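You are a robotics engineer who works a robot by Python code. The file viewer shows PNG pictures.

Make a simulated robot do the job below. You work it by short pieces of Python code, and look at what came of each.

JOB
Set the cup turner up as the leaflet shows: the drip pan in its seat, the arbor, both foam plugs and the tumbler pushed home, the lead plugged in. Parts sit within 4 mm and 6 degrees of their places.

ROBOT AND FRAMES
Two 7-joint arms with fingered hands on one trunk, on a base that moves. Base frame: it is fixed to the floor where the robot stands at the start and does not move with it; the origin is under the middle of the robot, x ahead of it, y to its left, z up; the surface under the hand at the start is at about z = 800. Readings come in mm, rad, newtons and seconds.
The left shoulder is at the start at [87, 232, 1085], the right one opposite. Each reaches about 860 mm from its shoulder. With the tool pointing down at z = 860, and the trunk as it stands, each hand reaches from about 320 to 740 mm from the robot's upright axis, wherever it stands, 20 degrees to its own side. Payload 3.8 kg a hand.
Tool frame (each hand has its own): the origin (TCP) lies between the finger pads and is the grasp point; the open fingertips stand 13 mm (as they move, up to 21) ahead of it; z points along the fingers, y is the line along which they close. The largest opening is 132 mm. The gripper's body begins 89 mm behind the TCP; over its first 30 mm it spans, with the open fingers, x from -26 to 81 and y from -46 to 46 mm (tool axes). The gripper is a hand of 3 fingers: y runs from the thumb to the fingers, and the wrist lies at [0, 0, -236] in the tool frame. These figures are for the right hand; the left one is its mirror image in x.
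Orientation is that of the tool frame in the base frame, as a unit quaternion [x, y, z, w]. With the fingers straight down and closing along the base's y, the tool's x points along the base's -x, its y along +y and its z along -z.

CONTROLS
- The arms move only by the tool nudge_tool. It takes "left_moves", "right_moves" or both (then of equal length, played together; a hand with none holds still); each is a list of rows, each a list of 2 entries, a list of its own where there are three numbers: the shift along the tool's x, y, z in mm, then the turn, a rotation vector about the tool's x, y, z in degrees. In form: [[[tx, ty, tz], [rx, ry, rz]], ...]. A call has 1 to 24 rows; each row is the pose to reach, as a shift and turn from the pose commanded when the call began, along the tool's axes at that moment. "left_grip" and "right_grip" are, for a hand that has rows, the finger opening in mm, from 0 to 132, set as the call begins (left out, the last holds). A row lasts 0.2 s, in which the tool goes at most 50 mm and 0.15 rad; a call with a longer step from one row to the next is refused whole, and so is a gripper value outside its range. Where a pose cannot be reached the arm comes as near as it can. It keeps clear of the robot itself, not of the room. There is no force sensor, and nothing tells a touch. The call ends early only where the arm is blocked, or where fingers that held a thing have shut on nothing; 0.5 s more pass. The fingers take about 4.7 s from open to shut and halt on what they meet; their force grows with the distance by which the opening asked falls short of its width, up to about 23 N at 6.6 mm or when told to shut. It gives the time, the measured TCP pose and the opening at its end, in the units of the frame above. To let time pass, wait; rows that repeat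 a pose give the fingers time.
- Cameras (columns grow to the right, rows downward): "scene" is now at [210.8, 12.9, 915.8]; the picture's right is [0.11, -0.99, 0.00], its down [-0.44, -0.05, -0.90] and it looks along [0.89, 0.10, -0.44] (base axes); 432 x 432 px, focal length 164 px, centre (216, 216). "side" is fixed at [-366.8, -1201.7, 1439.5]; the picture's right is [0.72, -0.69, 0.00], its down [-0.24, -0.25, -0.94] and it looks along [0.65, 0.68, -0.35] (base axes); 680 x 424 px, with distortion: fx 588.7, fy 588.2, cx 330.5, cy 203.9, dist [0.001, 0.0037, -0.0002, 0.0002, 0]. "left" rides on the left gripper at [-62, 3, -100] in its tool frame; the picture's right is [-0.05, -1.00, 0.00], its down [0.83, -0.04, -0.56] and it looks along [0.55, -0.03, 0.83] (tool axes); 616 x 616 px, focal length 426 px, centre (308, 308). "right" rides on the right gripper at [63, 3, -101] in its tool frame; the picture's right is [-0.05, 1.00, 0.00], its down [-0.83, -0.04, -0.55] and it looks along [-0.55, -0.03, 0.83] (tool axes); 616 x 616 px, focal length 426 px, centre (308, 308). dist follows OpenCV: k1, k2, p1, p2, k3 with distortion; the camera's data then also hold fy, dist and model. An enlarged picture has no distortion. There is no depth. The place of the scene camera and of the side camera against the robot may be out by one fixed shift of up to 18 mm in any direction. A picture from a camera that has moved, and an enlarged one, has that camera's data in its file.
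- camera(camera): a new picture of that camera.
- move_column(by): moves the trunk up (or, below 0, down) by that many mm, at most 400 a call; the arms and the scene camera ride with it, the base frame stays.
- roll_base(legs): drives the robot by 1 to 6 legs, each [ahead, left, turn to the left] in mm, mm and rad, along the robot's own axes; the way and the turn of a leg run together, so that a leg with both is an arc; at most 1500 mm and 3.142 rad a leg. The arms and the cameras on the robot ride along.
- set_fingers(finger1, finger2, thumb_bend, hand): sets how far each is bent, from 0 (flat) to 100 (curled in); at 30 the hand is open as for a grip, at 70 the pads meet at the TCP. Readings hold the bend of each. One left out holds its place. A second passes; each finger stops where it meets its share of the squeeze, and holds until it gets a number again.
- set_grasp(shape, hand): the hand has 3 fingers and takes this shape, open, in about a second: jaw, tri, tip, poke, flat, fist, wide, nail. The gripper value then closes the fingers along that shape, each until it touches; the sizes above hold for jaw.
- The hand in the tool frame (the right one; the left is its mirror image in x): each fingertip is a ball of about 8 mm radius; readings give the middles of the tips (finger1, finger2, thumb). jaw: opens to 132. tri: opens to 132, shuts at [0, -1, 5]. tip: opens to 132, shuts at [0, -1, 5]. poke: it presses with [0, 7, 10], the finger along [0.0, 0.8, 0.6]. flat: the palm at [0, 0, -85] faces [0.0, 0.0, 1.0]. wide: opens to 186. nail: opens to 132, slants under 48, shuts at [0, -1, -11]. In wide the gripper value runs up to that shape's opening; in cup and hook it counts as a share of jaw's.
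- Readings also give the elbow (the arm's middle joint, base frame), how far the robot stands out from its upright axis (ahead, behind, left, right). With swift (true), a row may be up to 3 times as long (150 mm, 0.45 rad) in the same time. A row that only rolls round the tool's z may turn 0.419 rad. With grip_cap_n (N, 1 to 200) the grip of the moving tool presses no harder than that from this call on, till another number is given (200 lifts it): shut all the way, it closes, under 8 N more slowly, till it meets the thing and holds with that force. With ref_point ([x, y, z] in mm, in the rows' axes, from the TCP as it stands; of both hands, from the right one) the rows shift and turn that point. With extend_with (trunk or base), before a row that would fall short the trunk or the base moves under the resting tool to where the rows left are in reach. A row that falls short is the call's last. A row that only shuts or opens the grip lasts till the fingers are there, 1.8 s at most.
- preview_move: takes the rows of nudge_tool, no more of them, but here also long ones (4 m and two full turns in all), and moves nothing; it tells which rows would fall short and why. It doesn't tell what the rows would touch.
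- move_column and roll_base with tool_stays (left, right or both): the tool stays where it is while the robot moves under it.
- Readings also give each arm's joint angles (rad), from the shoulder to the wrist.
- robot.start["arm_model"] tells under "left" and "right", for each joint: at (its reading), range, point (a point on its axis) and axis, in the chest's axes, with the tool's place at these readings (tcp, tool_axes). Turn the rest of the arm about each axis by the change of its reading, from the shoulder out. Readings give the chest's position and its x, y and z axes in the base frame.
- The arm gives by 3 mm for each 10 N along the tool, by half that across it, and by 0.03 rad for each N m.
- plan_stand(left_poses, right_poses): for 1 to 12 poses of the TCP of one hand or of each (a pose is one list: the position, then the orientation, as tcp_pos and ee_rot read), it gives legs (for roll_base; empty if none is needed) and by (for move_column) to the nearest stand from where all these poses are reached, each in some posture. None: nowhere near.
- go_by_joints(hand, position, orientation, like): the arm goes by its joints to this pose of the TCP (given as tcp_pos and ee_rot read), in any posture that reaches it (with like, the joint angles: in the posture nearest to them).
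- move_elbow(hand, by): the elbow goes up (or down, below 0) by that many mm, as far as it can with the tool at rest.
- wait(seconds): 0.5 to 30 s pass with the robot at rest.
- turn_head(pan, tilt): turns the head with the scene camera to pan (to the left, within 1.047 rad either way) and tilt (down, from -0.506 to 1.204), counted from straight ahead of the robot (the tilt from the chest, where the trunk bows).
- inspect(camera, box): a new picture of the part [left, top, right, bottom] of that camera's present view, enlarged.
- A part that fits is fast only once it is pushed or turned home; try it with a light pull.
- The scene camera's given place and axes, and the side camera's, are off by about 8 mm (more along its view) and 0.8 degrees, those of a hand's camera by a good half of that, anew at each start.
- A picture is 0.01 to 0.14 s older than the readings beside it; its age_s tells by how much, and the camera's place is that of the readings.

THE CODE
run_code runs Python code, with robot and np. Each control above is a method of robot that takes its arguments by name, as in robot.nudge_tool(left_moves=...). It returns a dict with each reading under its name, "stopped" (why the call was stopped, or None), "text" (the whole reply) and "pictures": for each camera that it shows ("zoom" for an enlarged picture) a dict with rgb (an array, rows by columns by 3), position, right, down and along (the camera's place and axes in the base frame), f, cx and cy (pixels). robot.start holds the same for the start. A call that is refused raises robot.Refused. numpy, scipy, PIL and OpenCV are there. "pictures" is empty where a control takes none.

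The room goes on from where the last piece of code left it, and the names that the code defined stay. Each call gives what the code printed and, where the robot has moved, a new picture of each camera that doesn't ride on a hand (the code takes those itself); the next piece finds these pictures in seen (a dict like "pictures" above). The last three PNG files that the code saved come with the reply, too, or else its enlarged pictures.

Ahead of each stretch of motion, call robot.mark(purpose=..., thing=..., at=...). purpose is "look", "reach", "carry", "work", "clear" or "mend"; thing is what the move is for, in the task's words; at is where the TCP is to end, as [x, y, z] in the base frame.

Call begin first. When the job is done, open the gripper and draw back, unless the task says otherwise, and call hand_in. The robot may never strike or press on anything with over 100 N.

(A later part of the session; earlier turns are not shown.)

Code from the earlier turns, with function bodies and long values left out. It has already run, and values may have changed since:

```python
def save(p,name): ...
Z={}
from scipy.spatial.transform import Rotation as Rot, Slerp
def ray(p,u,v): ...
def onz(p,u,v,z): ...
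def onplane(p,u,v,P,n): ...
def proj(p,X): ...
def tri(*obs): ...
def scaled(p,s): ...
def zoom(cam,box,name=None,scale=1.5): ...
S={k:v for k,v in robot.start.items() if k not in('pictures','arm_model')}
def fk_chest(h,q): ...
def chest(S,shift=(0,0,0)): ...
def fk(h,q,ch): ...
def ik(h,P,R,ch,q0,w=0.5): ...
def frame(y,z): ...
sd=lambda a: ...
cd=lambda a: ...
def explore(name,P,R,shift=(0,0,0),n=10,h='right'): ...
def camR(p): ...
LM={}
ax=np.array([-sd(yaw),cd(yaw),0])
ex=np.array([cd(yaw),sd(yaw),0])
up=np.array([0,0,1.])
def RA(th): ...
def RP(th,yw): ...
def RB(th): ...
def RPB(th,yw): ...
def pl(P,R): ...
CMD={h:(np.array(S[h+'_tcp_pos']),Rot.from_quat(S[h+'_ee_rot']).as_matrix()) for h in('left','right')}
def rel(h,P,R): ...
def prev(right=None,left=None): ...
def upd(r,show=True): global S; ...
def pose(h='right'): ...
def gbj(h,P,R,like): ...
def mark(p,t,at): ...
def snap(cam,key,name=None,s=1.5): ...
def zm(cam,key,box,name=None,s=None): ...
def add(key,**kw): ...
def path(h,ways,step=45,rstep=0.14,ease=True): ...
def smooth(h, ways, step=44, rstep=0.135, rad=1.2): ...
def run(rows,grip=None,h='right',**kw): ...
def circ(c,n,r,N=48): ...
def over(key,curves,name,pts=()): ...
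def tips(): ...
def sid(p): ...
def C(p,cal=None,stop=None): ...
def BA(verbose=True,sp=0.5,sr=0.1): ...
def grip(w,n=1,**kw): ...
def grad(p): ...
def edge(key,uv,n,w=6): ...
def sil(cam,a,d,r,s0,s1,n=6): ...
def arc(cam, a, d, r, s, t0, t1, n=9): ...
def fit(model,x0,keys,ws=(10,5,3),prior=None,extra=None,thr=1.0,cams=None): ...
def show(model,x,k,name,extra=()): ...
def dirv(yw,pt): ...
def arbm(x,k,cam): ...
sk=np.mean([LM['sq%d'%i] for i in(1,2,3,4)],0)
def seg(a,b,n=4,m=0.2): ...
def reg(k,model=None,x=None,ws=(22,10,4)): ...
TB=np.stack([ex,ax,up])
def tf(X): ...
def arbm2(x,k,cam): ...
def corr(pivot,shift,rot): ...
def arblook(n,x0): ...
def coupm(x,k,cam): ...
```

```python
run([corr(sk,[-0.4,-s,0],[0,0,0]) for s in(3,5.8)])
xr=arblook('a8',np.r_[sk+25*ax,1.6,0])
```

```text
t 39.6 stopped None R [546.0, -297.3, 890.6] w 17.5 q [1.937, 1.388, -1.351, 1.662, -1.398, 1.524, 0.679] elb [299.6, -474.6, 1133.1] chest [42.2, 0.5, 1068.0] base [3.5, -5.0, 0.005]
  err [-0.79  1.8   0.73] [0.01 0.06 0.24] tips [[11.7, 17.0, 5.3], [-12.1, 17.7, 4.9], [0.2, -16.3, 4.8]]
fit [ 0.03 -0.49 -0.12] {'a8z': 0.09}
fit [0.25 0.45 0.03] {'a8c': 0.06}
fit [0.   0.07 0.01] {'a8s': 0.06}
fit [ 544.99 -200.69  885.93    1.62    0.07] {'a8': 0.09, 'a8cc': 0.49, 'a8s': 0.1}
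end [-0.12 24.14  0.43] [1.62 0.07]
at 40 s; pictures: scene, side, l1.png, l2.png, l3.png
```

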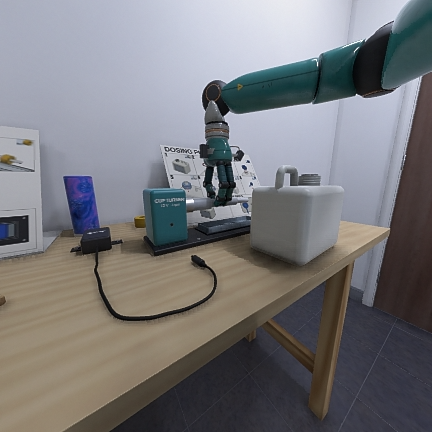

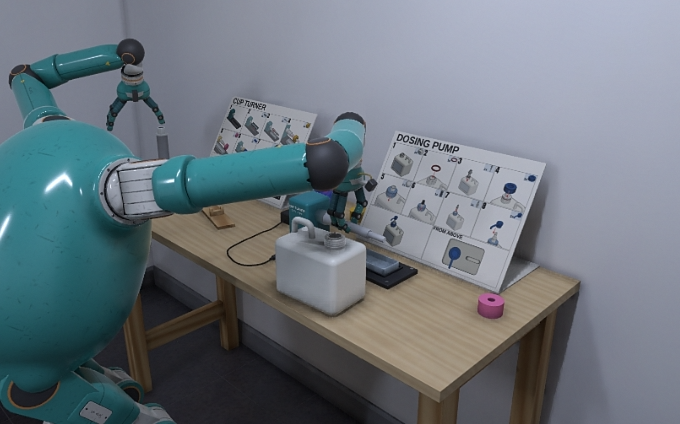

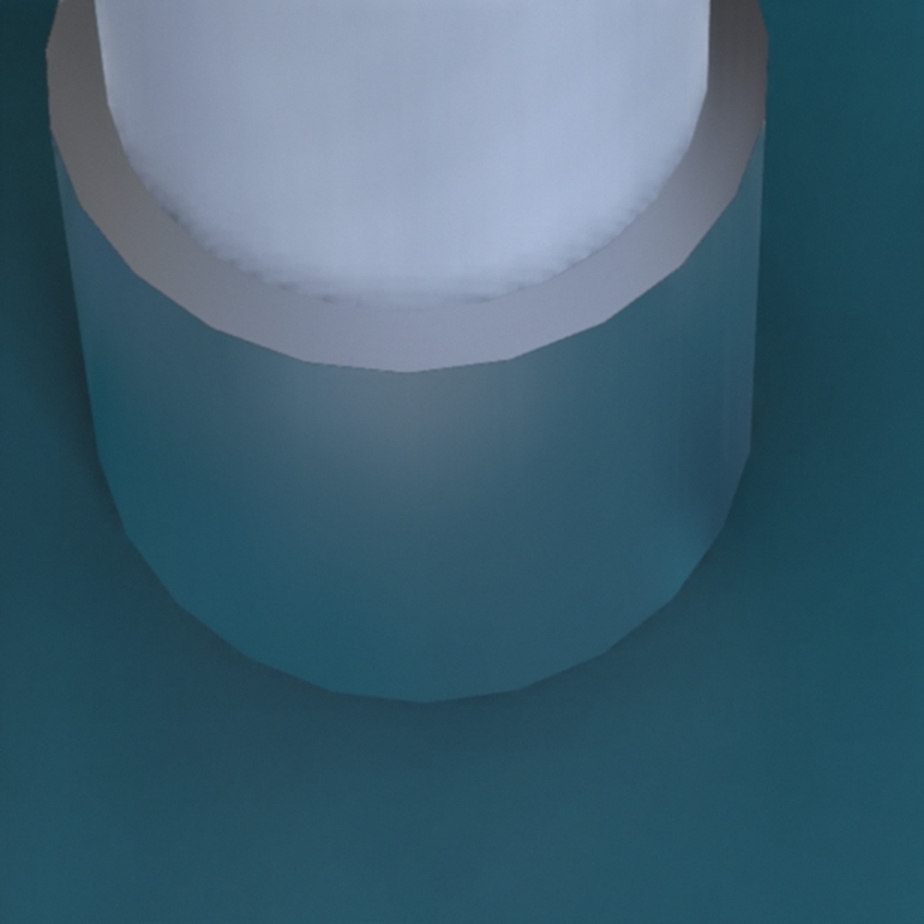

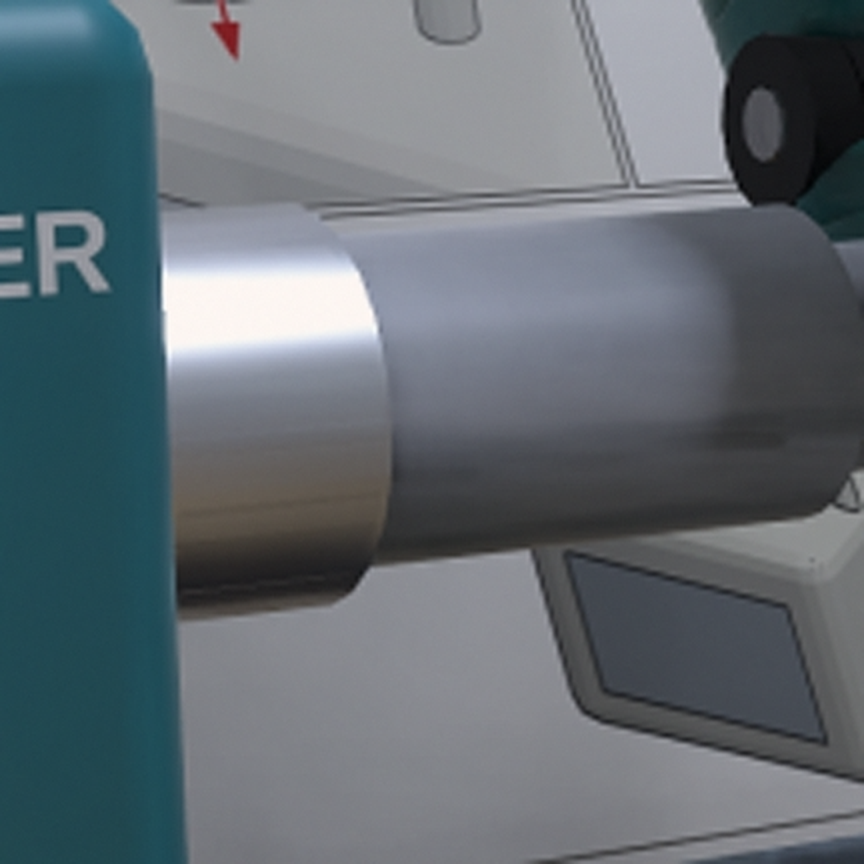

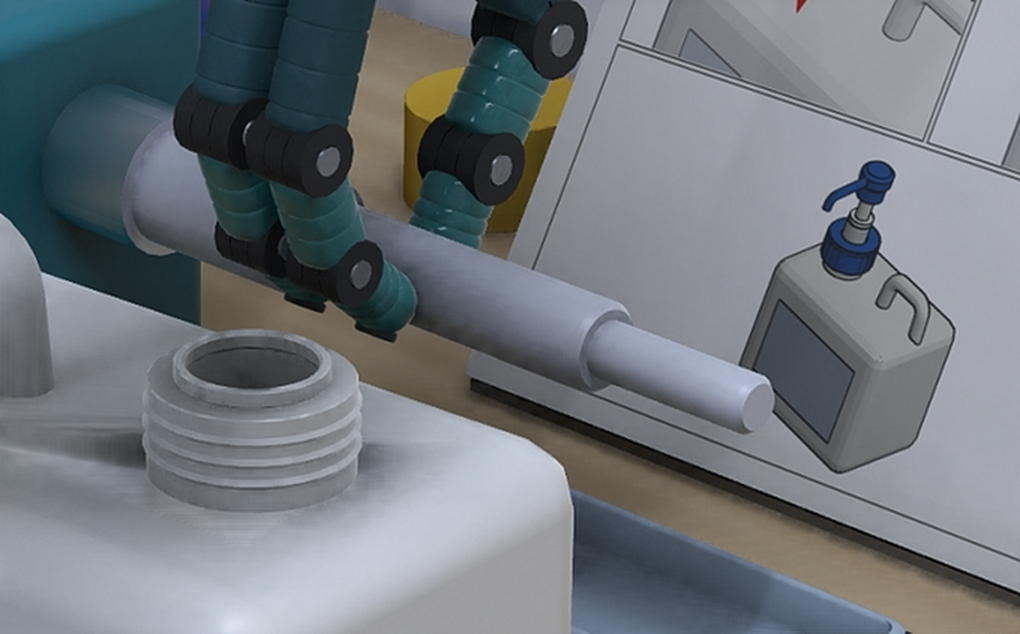

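```python
zm('scene','h_c',[160,75,300,215]); zm('side','h_s',[250,100,470,237])
P,R=pose()
def grid():
    o=[]
    for z in(-50,-100,-150,-200): o.append([P+R@np.array([x,0,z]) for x in(-100,100)])
    for x in(-100,-50,0,50,100): o.append([P+R@np.array([x,0,z]) for z in(0,-250)])
    return o
over('h_c',grid(),'l1.png'); over('h_s',grid(),'l2.png')
```

```text
at 40 s; pictures: l1.png, l2.png
```

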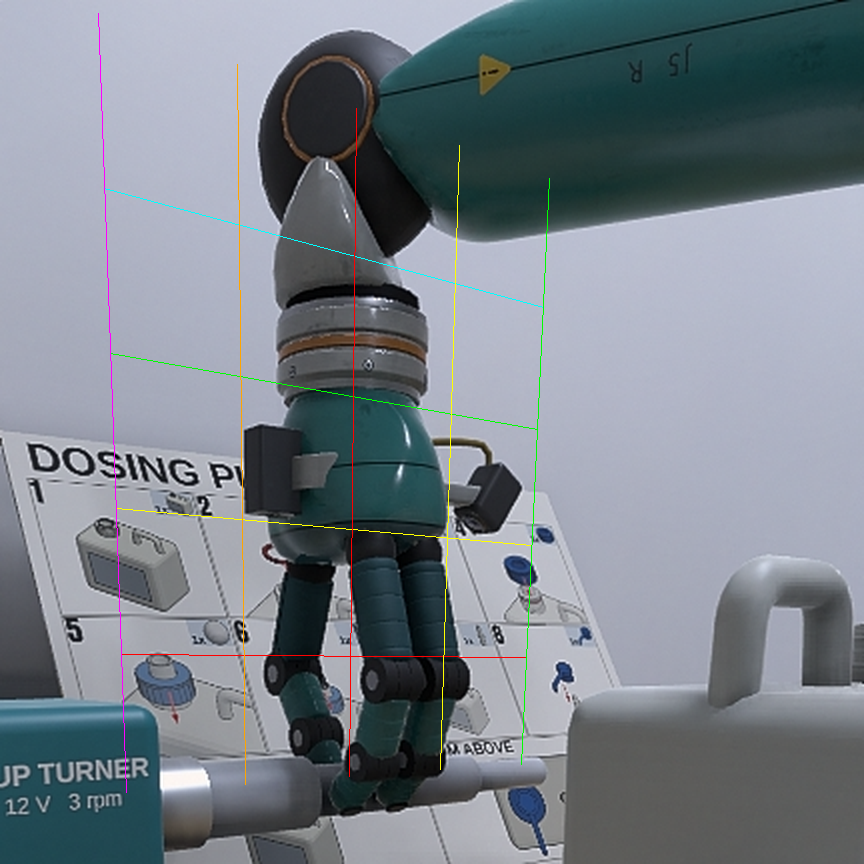

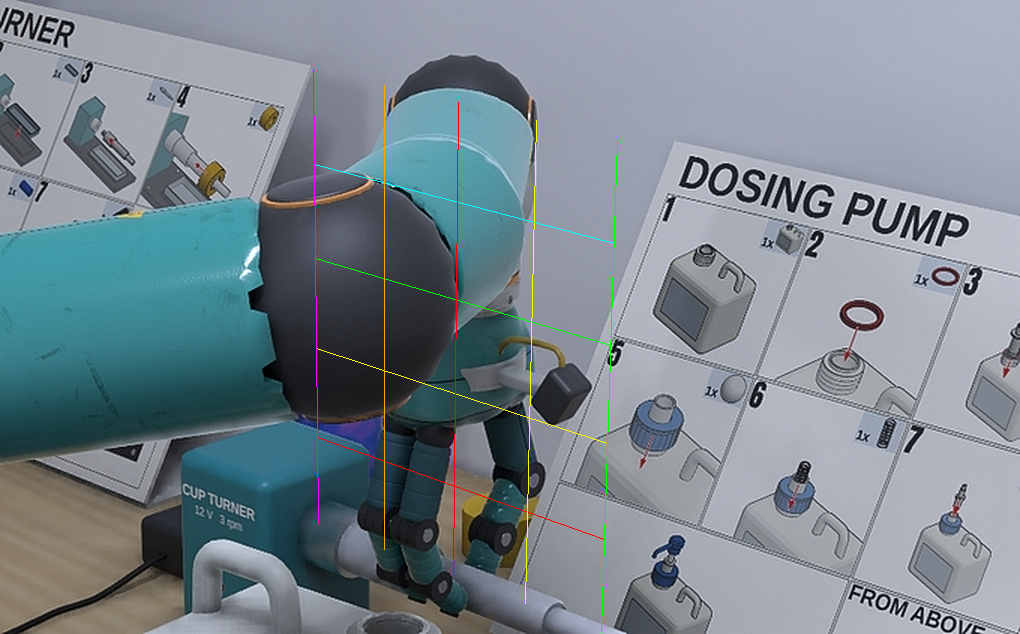

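```python
nl=np.array([-cd(28),0,sd(28)])
print('leaflet top',onplane(C('h_s'),674,142,LM['leafd'],ax),'right corner',onz(C('s3'),730,374,803))
def boxd(X,c,h,R=np.eye(3)):
    q=np.abs((X-c)@R)-h; return np.linalg.norm(np.maximum(q,0),axis=-1)+np.minimum(q.max(-1),0)
def cyld(X,c,d,r,hl):
    s=(X-c)@d; rr=np.linalg.norm(X-c-np.outer(s,d),axis=1); q=np.c_[rr-r,np.abs(s)-hl]; return np.linalg.norm(np.maximum(q,0),axis=-1)+np.minimum(q.max(-1),0)
Rz=lambda a:Rot.from_rotvec([0,0,a],degrees=True).as_matrix()
lt=onplane(C('h_s'),674,142,LM['leafd'],ax); lu=lt-LM['leafd']; ll=np.linalg.norm(lu); lu/=ll; Rl=np.stack([np.cross(ax,lu),ax,lu],1)
OB={'table':lambda X:X[:,2]-801.3,'wall':lambda X:830-X[:,0],
'motor':lambda X:boxd(X,sk+63*ax-20*up,np.array([43,35,60]),TB.T),
'coup':lambda X:cyld(X,sk+14*ax,ax,18,14),
'arbor':lambda X:np.minimum(np.minimum(cyld(X,sk-25*ax,ax,15,26),cyld(X,sk-97*ax,ax,11,46)),cyld(X,sk-164*ax,ax,7,22)),
'pan':lambda X:boxd(X,np.array([549,-345,815]),np.array([29,91,15]),TB.T),
'base':lambda X:boxd(X,sk-70*ax-79*up,np.array([56,175,6.5]),TB.T),
'jug':lambda X:boxd(X,np.array([378,-386,863]),np.array([60,85,63]),Rz(5.5)),
'jugtop':lambda X:boxd(X,np.array([378,-386,945]),np.array([25,80,25]),Rz(5.5)),
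'ps':lambda X:boxd(X,np.array([617,-33,817]),np.array([36,24,17]),TB.T),
'tum':lambda X:cyld(X,np.array([740,2.4,879]),up,30,78),
'leafR':lambda X:np.minimum(boxd(X,LM['leafd']+lu*ll/2-205*ax,np.array([3,205,ll/2]),Rl),boxd(X,LM['leafd']+90*ex-205*ax,np.array([90,205,3]),TB.T)),
'leafL':lambda X:np.minimum(boxd(X,np.array([630,64,805])+lu*ll/2+205*ax,np.array([3,205,ll/2]),Rl),boxd(X,np.array([630,64,803])+90*ex+205*ax,np.array([90,205,3]),TB.T))}
def handsph(w):
    t=w/2+8; o=[]
    for x,s in[(12,1),(-12,1),(0,-1)]:
        o+=[(x,s*t,5,9.5),(x,s*(t+18),-12,13),(x,s*(0.75*t+36),-42,14),(x,s*(0.4*t+34),-65,13)]
    o+=[(0,20,-110,30),(0,-20,-110,30),(-25,25,-115,24),(70,0,-110,19),(0,0,-140,36),(0,0,-175,32),(0,0,-236,44)]
    return np.array(o,float)
def check(rows,w,held=None,skip=(),q=None,shift=(0,0,0)):
    q=np.array(S['right_joint angles']) if q is None else q; best={}; H=handsph(w)
    if held is not None: H=np.r_[H,held]
    for i,(P,R) in enumerate(rows):
        q,e=ik('right',P,R,chest(S,shift),q); pts=fk('right',q,chest(S,shift))[2]
        X=np.r_[H[:,:3]@R.T+P,[pts[3]+(pts[5]-pts[3])*t for t in np.linspace(0,.8,5)]]; rr=np.r_[H[:,3],[58,46,44,42,40]]
        for n,f in OB.items():
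            if n in skip: continue
            d=f(X)-rr; j=np.argmin(d)
            if n not in best or d[j]<best[n][0]: best[n]=(round(float(d[j])),i,int(j))
        if e>1: print('ik',i,e)
    print({n:v for n,v in best.items() if v[0]<45},'q',q); return q
yc=LM['ytop'].copy()
Ry=RPB(45,-30); Py=np.array([yc[0],yc[1],820.5])-4.8*Ry[:,2]
Pc,Rc=CMD['right']
rows=smooth('right',[(Pc+[0,0,100],Rc),([650,-125,985],RPB(30,0)),(Py+[-12,7,75],Ry),(Py+[0,0,38],Ry)],rad=1.0); print(len(rows))
q=check(rows,72,skip=['arbor']); q=check([(Py,Ry)],72,q=q); prev(rows)
Rpl=RB(45)
way2=[(Py+[-10,5,90],Ry),([620,-170,985],RPB(45,20)),([545,-400,975],Rpl),(sk-232*ax+30*up,Rpl),(sk-222*ax+3*up,Rpl),(sk-73*ax+3.4*up,Rpl)]
prev([(Pc+[0,0,100],Rc),([650,-125,985],RPB(30,0)),(Py+[-12,7,75],Ry),(Py,Ry)]+way2)
```

```text
leaflet top [ 793.06 -224.61 1065.93] right corner [ 663.09 -645.43  803.  ]
22
{'table': (39, 21, 4), 'motor': (34, 20, 14), 'jug': (35, 0, 2), 'tum': (18, 19, 10), 'leafR': (24, 20, 1)} q [ 2.01  0.68 -1.54  1.23 -2.24  1.38  0.09]
{'table': (1, 0, 4), 'motor': (36, 0, 14), 'jugtop': (41, 0, 19), 'tum': (25, 0, 10), 'leafR': (25, 0, 2)} q [ 1.96  0.65 -1.56  1.2  -2.29  1.33  0.13]
every row is in reach
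right fingertips at the last pose, as now bent (base frame): [[744.0, -161.0, 867.0], [730.0, -152.0, 850.0], [753.0, -128.0, 859.0]]
every row is in reach
right fingertips at the last pose, as now bent (base frame): [[531.0, -303.0, 877.0], [530.0, -286.0, 894.0], [564.0, -295.0, 886.0]]
at 40 s; pictures: scene, side
```

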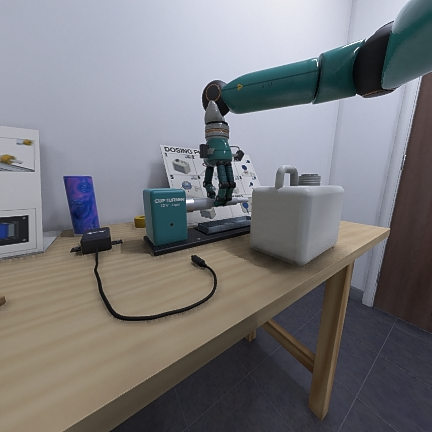

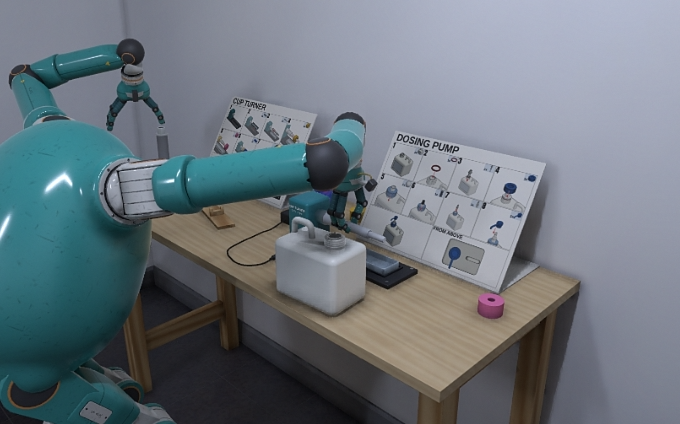

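```python
Ry=RPB(45,-26); Py=np.array([yc[0],yc[1],820.5])-4.8*Ry[:,2]
mark('clear','arbor',CMD['right'][0]+[0,0,100])
run([corr(sk,[-0.4,1.3,0.3],[0,0,0])]*3,grip=42)
Pc,Rc=CMD['right']
rows=smooth('right',[(Pc+[0,0,100],Rc),([650,-135,985],RPB(30,0)),(Py+[-10,0,75],Ry),(Py+[0,0,36],Ry)],rad=1.0); print(len(rows))
q=check(rows,70,skip=['arbor']); q=check([(Py,Ry)],70,q=q)
if S['right_gripper_width']>30:
    mark('reach','yellow foam plug',Py)
    run(rows,grip=70)
    snap('right','y1','l1.png'); zm('scene','y1c',[105,180,175,250],'l2.png'); zm('side','y1s',[290,160,420,250],'l3.png');
```

```text
t 40.7 stopped None R [545.9, -297.4, 890.9] w 40.1 q [1.937, 1.388, -1.349, 1.663, -1.398, 1.522, 0.679] elb [299.6, -474.6, 1133.1] chest [42.3, 0.3, 1068.0] base [3.5, -5.1, 0.005]
  err [-0.45  0.41  0.73] [0.17 0.07 0.16] tips [[11.6, 28.6, 4.6], [-11.9, 27.6, 5.1], [-0.2, -29.0, 4.2]]
22
{'table': (37, 21, 4), 'motor': (31, 20, 14), 'jug': (35, 0, 2), 'tum': (24, 19, 10), 'leafR': (19, 19, 1)} q [ 2.    0.72 -1.52  1.28 -2.27  1.34  0.05]
{'table': (1, 0, 4), 'motor': (32, 0, 17), 'jugtop': (38, 0, 19), 'tum': (24, 0, 10), 'leafR': (23, 0, 2)} q [ 1.95  0.69 -1.55  1.26 -2.31  1.3   0.09]
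t 45.4 stopped None R [743.0, -140.0, 858.9] w 69.5 q [1.997, 0.716, -1.522, 1.281, -2.271, 1.339, 0.052] elb [407.0, -296.1, 1084.7] chest [42.5, 0.3, 1067.5] base [3.5, -5.1, 0.005]
  err [ 0.72  0.18 -0.99] [-0.06 -0.12  0.1 ] tips [[11.5, 42.7, 5.3], [-12.0, 43.0, 4.3], [0.0, -43.8, 4.3]]
at 45 s; pictures: scene, side, l1.png, l2.png, l3.png
```

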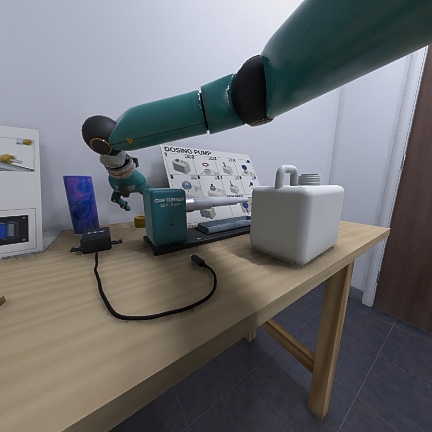

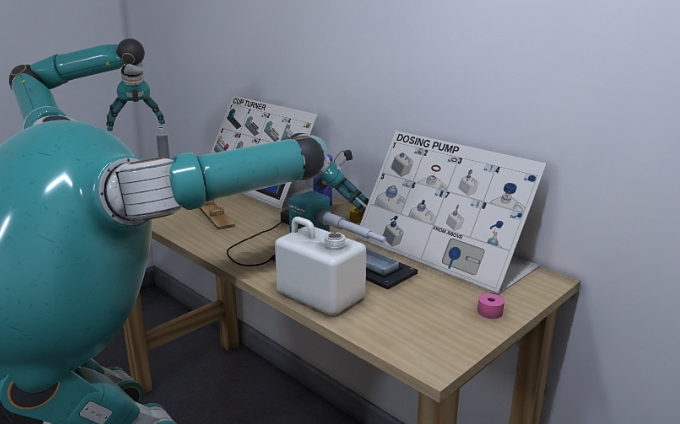

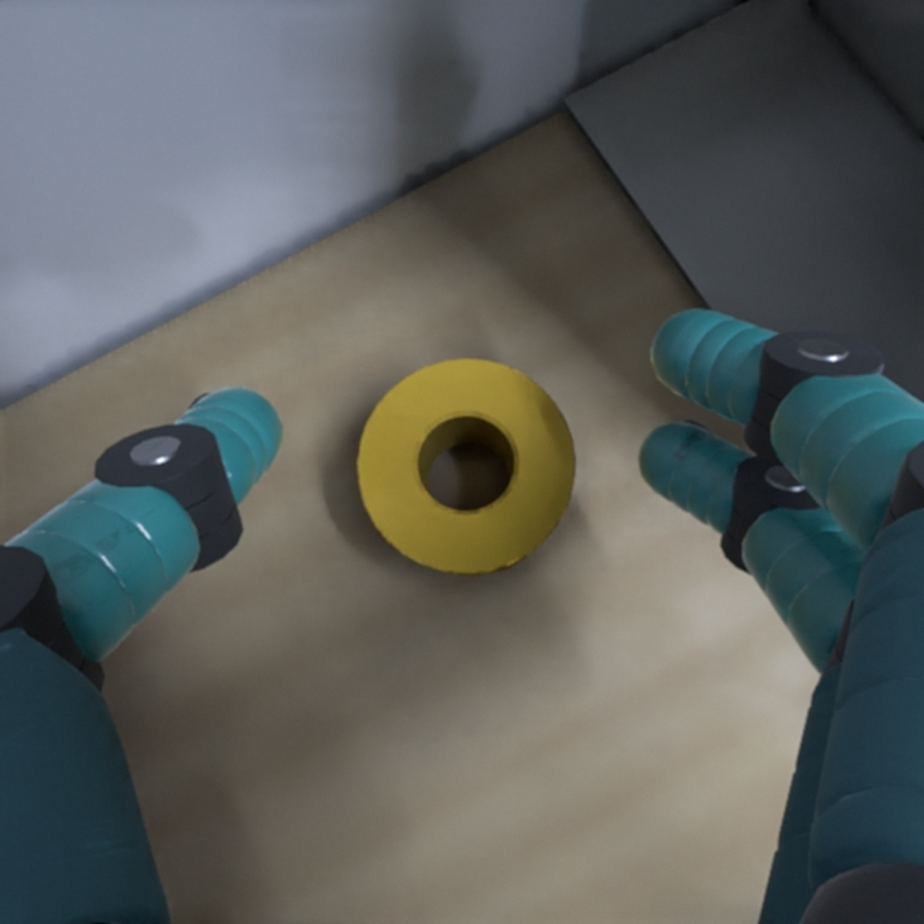

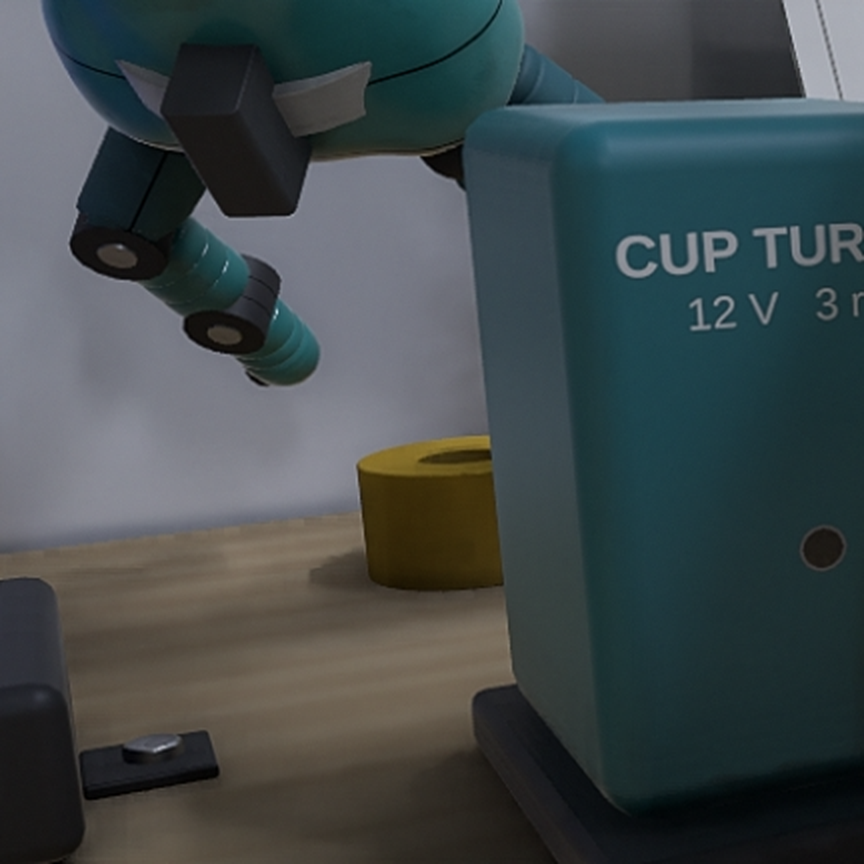

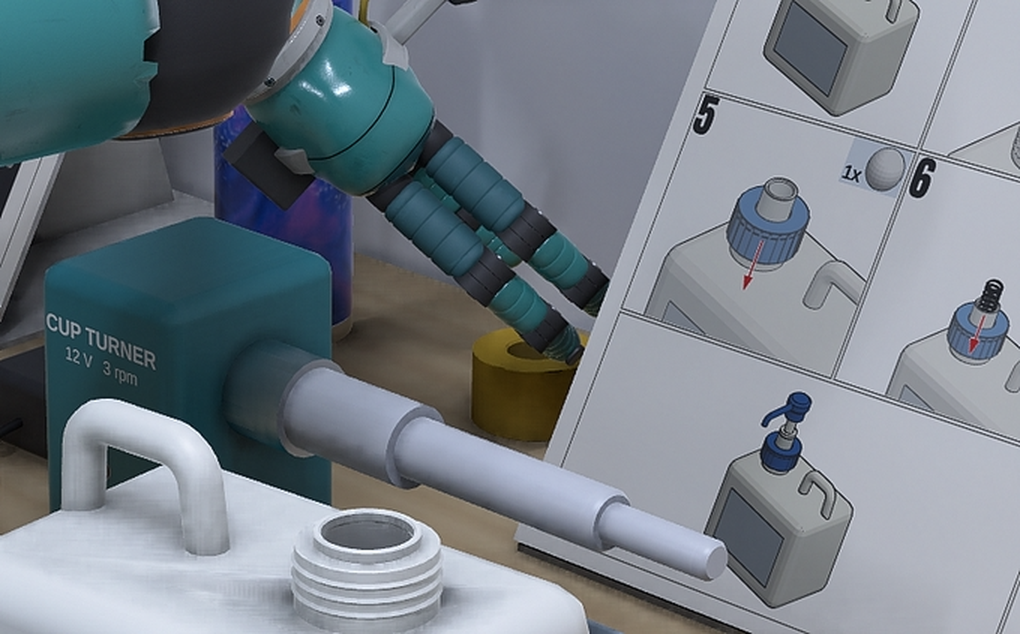

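```python
zm('right','y1z',[220,220,400,400]); zm('scene','b0c',[175,165,260,250]); zm('side','b0s',[310,200,410,262])
def plugm(x,k,cam):
    c=x[:3]; r,rh,h=x[3:6]
    if k in('y1z','y2z'): return [circ(c,up,r,24),circ(c,up,rh,16)]+arc(cam,c,up,rh,-h,130,230,5)
    if k=='r_mot': return [circ(c,up,r,24),circ(c,up,rh,16)]+arc(cam,c,up,r,-h,-70,70)
    if k=='c_tum': return arc(cam,c,up,r,0,110,250)+arc(cam,c,up,r,-h,-70,70)+sil(cam,c,up,r,-25,-4)
xy_=fit(plugm,np.r_[yc,25.5,11.3,29],['y1z','r_mot','c_tum'],ws=(20,10,4),prior=[3,3,3,2,2,2])
xy2=fit(plugm,xy_,['y1z'],ws=(20,10,4),prior=[3,3,3,.01,1,.01])
show(plugm,xy2,'y1z','l1.png')
def arbf(x,k,cam):
    d=dirv(x[3],x[4]); a=x[:3]-186*d; L1,L2,L3,r1,r2,r3=43,135,186,7.05,11.05,15.03; cm=Z[k]['cam']
    o=sil(cam,a,d,r1,5,L1-10)+arc(cam,a,d,r2,L1,-70,70)+sil(cam,a,d,r2,L1+5,L2-10)+arc(cam,a,d,r3,L2,-70,70)+sil(cam,a,d,r3,L2+4,L3-12)
    return o
reg('b0c',ws=(10,4));reg('b0s',ws=(8,4))
xf=fit(arbf,np.r_[sk,1.6,0],['b0c','b0s'],prior=[.1,1,.3,.2,1]);print(tf(xf[:3]),tf(xf[:3]-186*dirv(*xf[3:])))
show(arbf,xf,'b0c','l2.png');show(arbf,xf,'b0s','l3.png')
T=tips(); p=C('y1c'); print(T, proj(p,T[2]), proj(p,xy_[:3]),proj(p,LM['ps1']),proj(p,LM['jack']), p['f']/560)
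```

```text
fit [ 746.18 -141.37  830.13   25.34   11.15   30.02] {'y1z': 0.23, 'r_mot': 0.25, 'c_tum': 0.11}
fit [ 745.31 -139.94  829.9    25.34   11.32   30.02] {'y1z': 0.06}
fit [0.34 0.42 0.03] {'b0c': 0.09}
fit [-0.01 -0.01  0.01] {'b0s': 0.04}
fit [ 545.78 -223.94  885.62    1.62    0.05] {'b0c': 0.12, 'b0s': 0.12}
[0.04 0.89 0.12] [   0.26 -185.11   -0.04]
[[ 735.02 -183.6   863.31]
 [ 719.34 -176.31  847.36]
 [ 764.88 -101.93  855.87]] [276.53 359.59] [464.23 452.98] [149.72 742.36] [822.56 549.72] 3.618928571428571
at 45 s; pictures: l1.png, l2.png, l3.png
```

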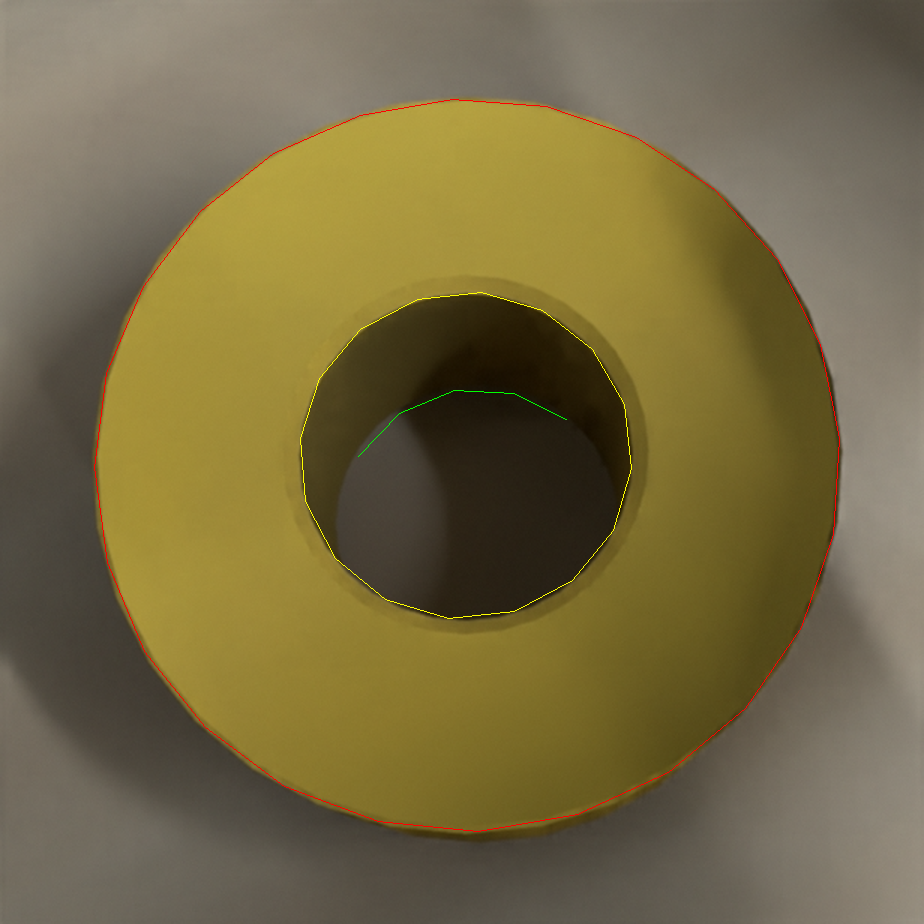

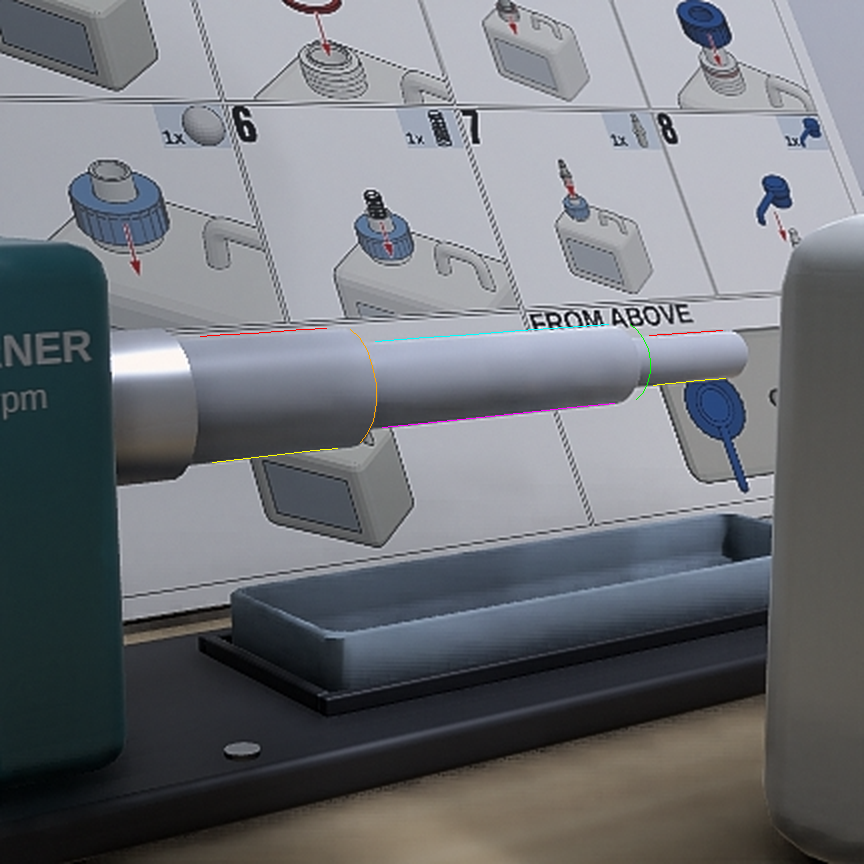

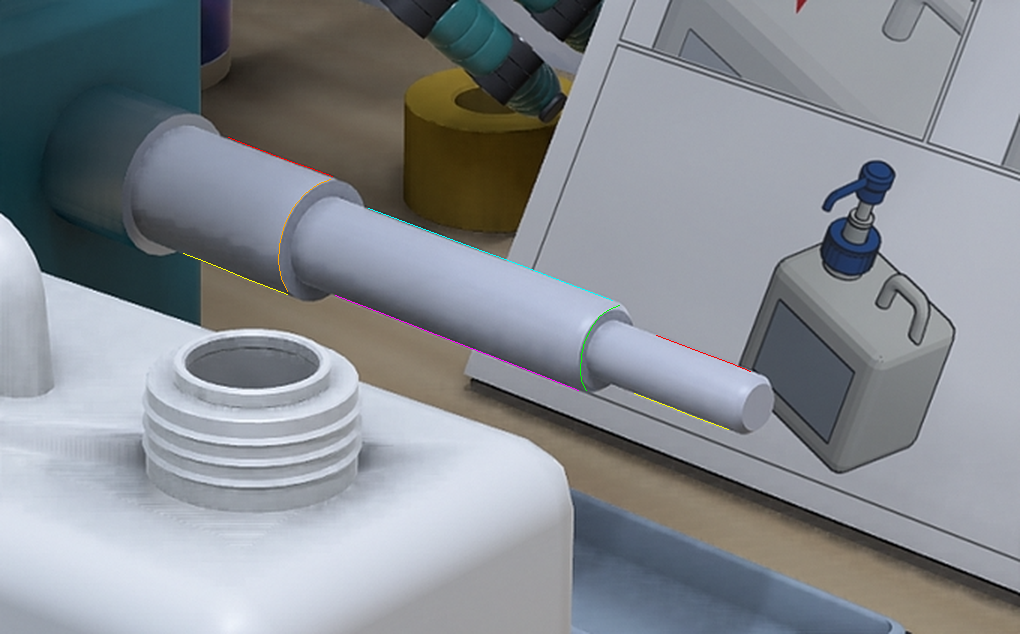

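```python
Py=np.array([745.5,-140.2,820.0])-Ry@np.array([0,-0.8,4.6])-np.array([0.4,0.1,-0.4]); print(Py)
run(smooth('right',[(Py,Ry)],step=14,rad=0.7),grip=62)
zm('right','y2z',[200,180,420,400])
xy3=fit(plugm,xy2,['y2z'],ws=(25,10,4),prior=[3,3,3,.01,1,.01]); T=tips(); print(T-xy3[:3],((T[0]+T[1])/4+T[2]/2-xy3[:3])@np.stack([Ry[:,1],np.cross(up,Ry[:,1]),up],1))
snap('right','y2','l1.png'); zm('scene','y2c',[115,195,165,245],'l2.png');
```

```text
[ 741.83 -139.59  823.65]
t 46.5 stopped None R [742.6, -139.6, 824.3] w 61.8 q [1.944, 0.688, -1.543, 1.262, -2.314, 1.302, 0.093] elb [409.4, -292.0, 1063.8] chest [42.4, 0.3, 1067.5] base [3.5, -5.1, 0.005]
  err [ 0.77 -0.01  0.65] [-0.06 -0.12  0.1 ] tips [[12.0, 38.0, 4.9], [-11.7, 39.1, 5.1], [0.2, -39.9, 4.7]]
fit [ 743.47 -140.07  830.53   25.34   11.33   30.02] {'y2z': 0.06}
[[ -6.74 -38.93  -1.18]
 [-22.13 -32.68 -18.12]
 [ 19.68  34.84  -9.4 ]] [-0.72  2.57 -9.52]
at 47 s; pictures: scene, side, l1.png, l2.png
```

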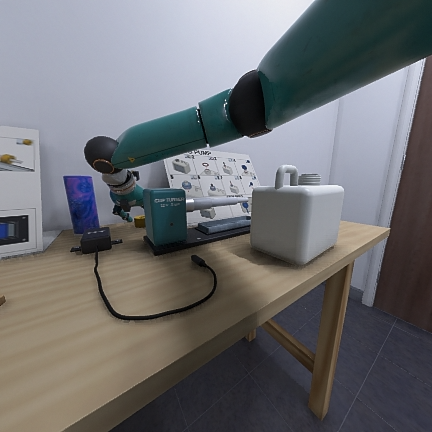

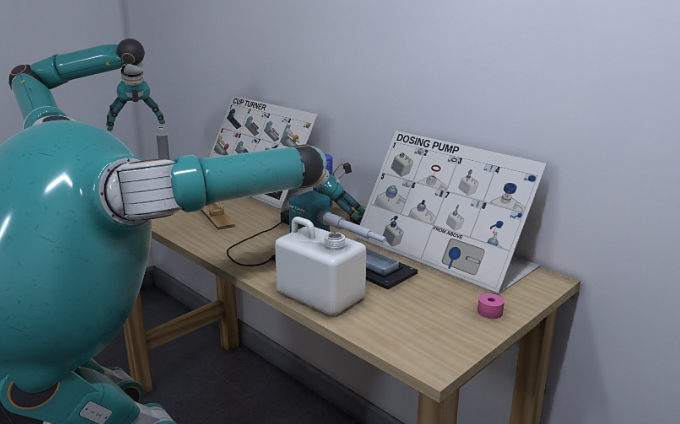

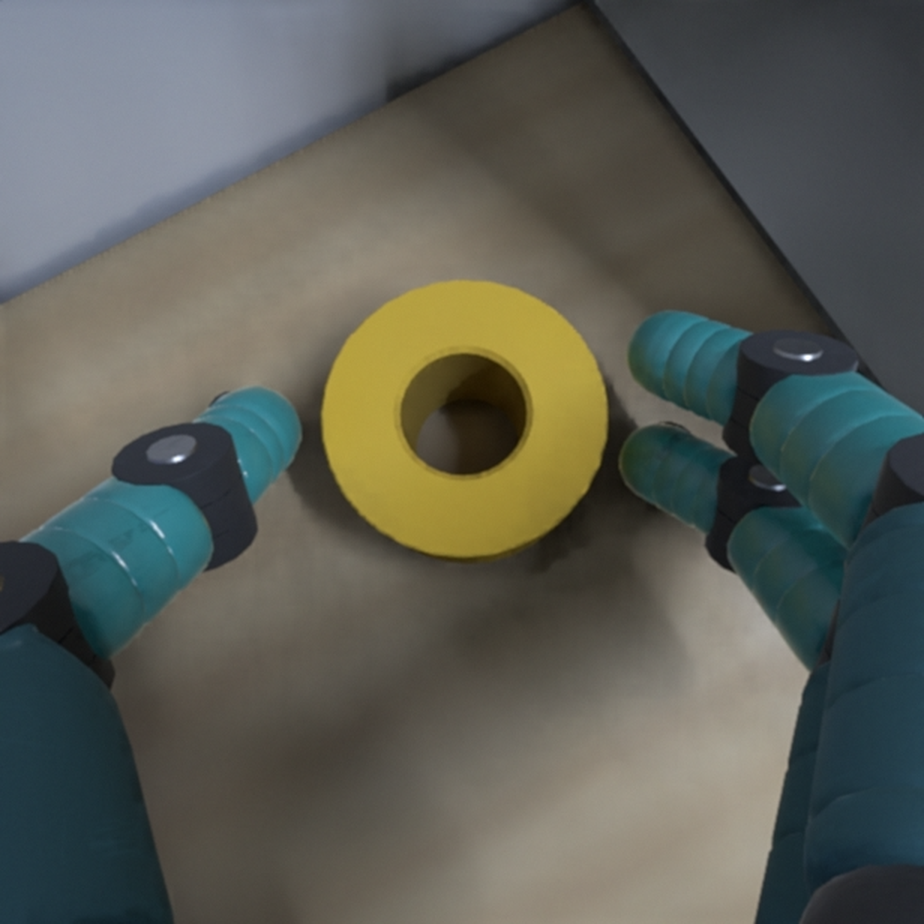

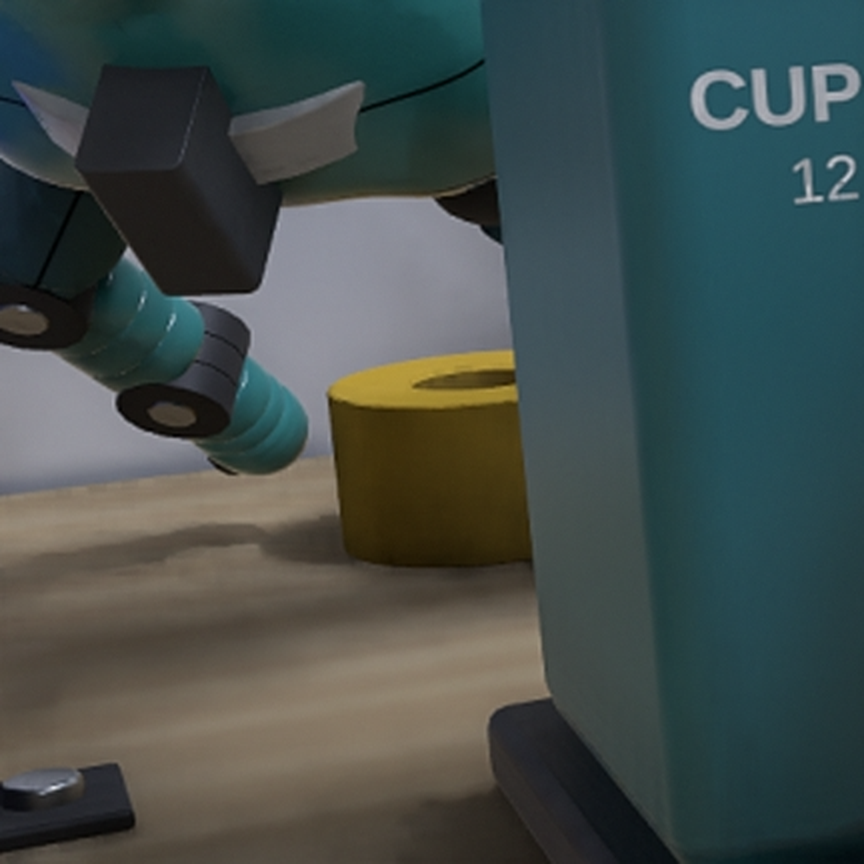

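```python
e=np.cross(up,Ry[:,1])
Py2=Py-1.6*e-0.9*up
run([(Py2,Ry)]*5,grip=0)
snap('right','y3','l1.png'); zm('scene','y3c',[115,195,165,245],'l2.png');
```

```text
t 48.0 stopped None R [738.6, -138.6, 822.6] w 44.0 q [1.943, 0.691, -1.543, 1.272, -2.318, 1.306, 0.099] elb [407.0, -293.4, 1063.5] chest [42.4, 0.3, 1067.5] base [3.5, -5.1, 0.005]
  err [-1.79  0.29 -0.15] [-0.1  -0.11  0.2 ] tips [[12.4, 30.2, 4.4], [-11.1, 29.4, 5.1], [-0.3, -29.3, 4.3]]
at 48 s; pictures: scene, side, l1.png, l2.png
```

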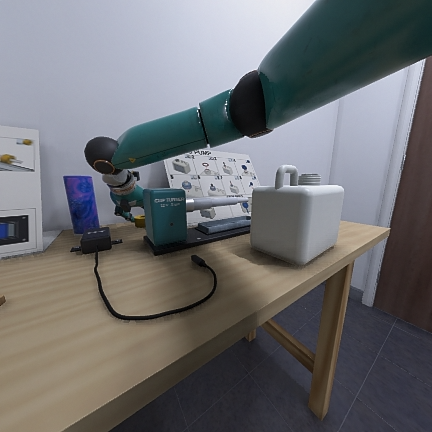

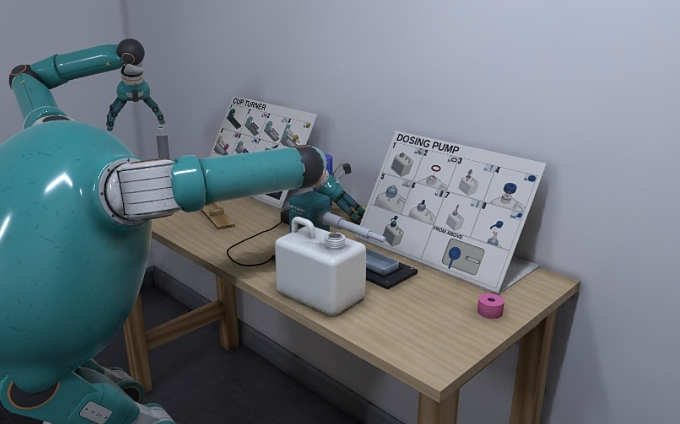

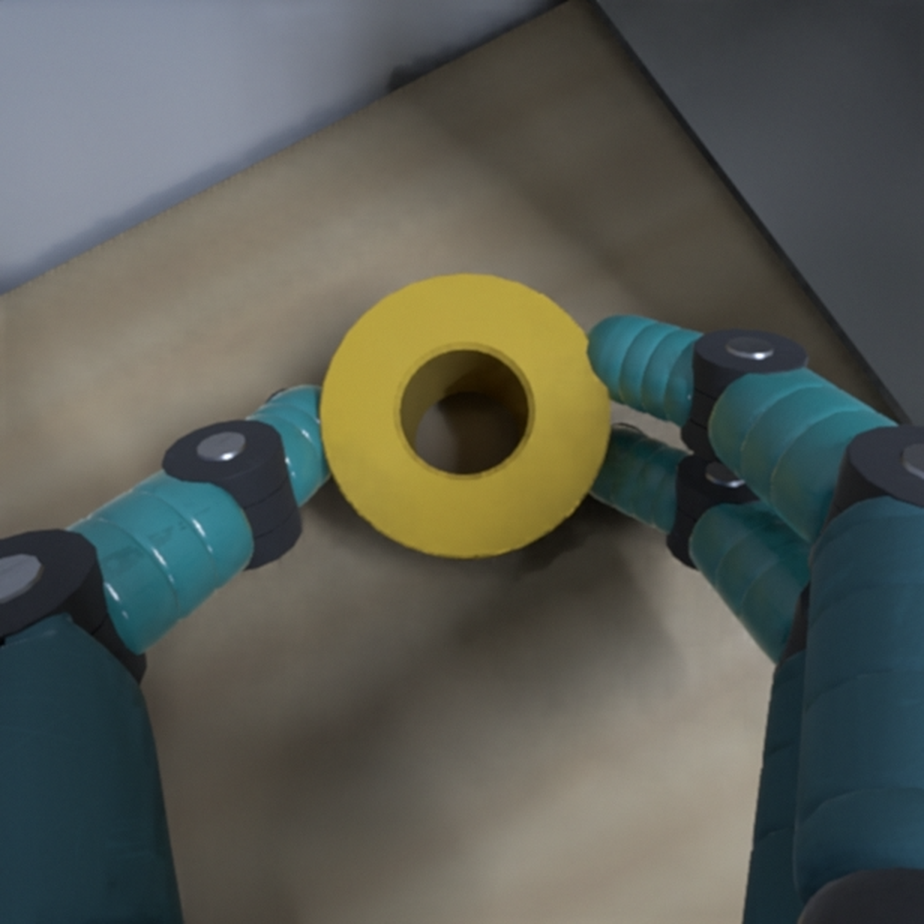

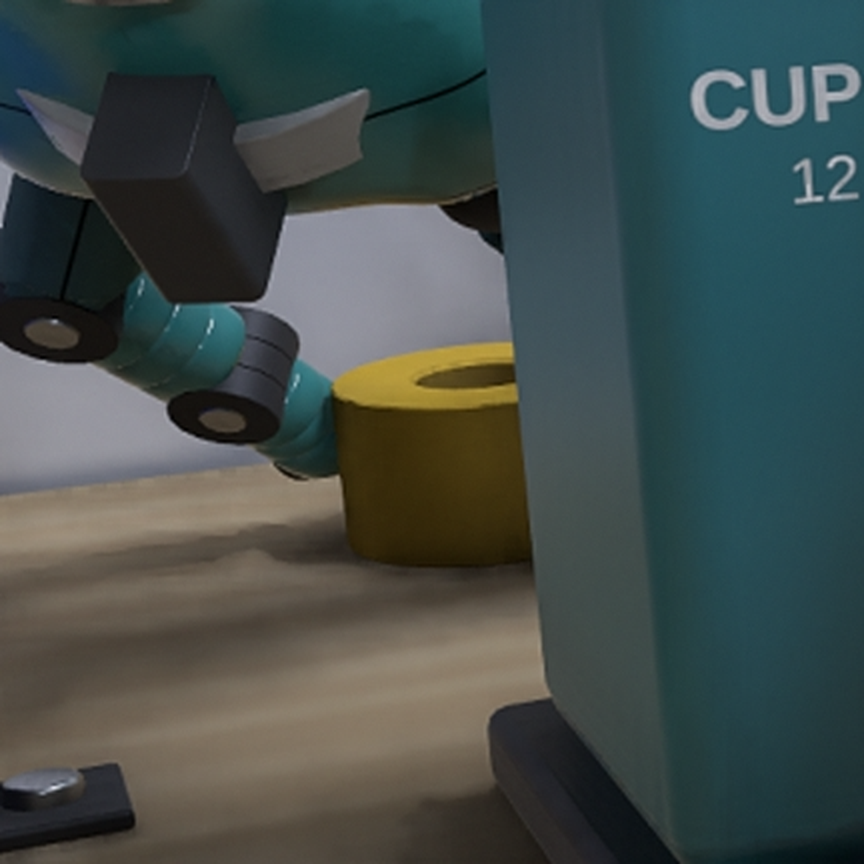

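```python
Rpl=RB(43)
Ppre=sk-226*ax+3.3*up-0.8*ex
way2=[(Py2+[-8,0,85],Ry),([625,-165,980],RPB(42,15)),([548,-405,975],Rpl),(Ppre-14*ax+35*up,Rpl),(Ppre,Rpl)]
rows=smooth('right',way2,rad=0.9,step=48,rstep=0.145); print(len(rows))
held=np.array([[-4,0,8,30.]])
check(rows[1:],44,held); prev(rows[:24])
```

```text
27
{'table': (32, 0, 19), 'motor': (22, 9, 19), 'arbor': (1, 25, 19), 'pan': (27, 25, 19), 'base': (43, 25, 19), 'jug': (34, 25, 6), 'tum': (32, 0, 10), 'leafR': (29, 1, 1)} q [ 1.67  1.38 -1.38  0.63 -0.55  1.77 -0.37]
every row is in reach
right fingertips at the last pose, as now bent (base frame): [[520.0, -427.0, 948.0], [519.0, -410.0, 965.0], [579.0, -417.0, 958.0]]
at 48 s; pictures: scene, side
```

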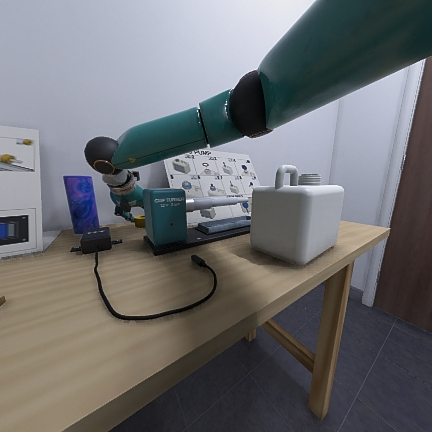

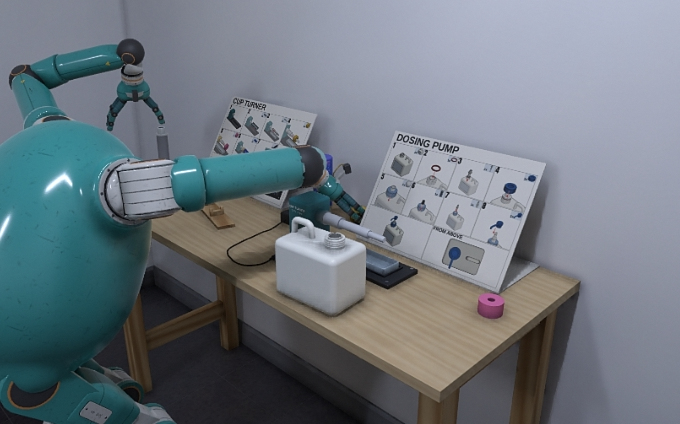

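```python
sl=Slerp([0,1],Rot.from_matrix([Ry,Rpl])); Rs=lambda t:sl([t]).as_matrix()[0]
print(Rot.from_matrix(Ry.T@Rpl).magnitude())
way2=[(Py2+[-10,0,80],Rs(0.04)),([630,-160,985],Rs(0.3)),(Ppre+15*ax+80*up,Rs(0.87)),(Ppre-6*ax+35*up,Rs(0.96)),(Ppre,Rpl)]
rows=smooth('right',way2,rad=0.8,step=47,rstep=0.143); print(len(rows))
check(rows[1:],44,held); prev(rows[-24:])
for P,R in rows[-8:]: print(tf(P))
```

```text
1.8694768437182787
17
{'table': (33, 0, 19), 'motor': (28, 0, 14), 'arbor': (1, 15, 19), 'pan': (27, 15, 19), 'base': (43, 15, 19), 'jug': (34, 15, 6), 'tum': (33, 0, 10), 'leafR': (30, 1, 1)} q [ 1.53  1.36 -1.03  0.63 -0.77  1.83 -0.3 ]
every row is in reach
right fingertips at the last pose, as now bent (base frame): [[521.0, -456.0, 877.0], [521.0, -440.0, 894.0], [581.0, -447.0, 886.0]]
[ 44.31 -68.77  91.73]
[  33.32 -103.41   89.67]
[  22.33 -138.06   87.62]
[  10.77 -174.53   85.46]
[   1.88 -205.73   76.98]
[  -0.8  -224.67   49.03]
[  -0.8  -227.93   15.84]
[  -0.8 -226.     3.3]
at 48 s; pictures: scene, side
```

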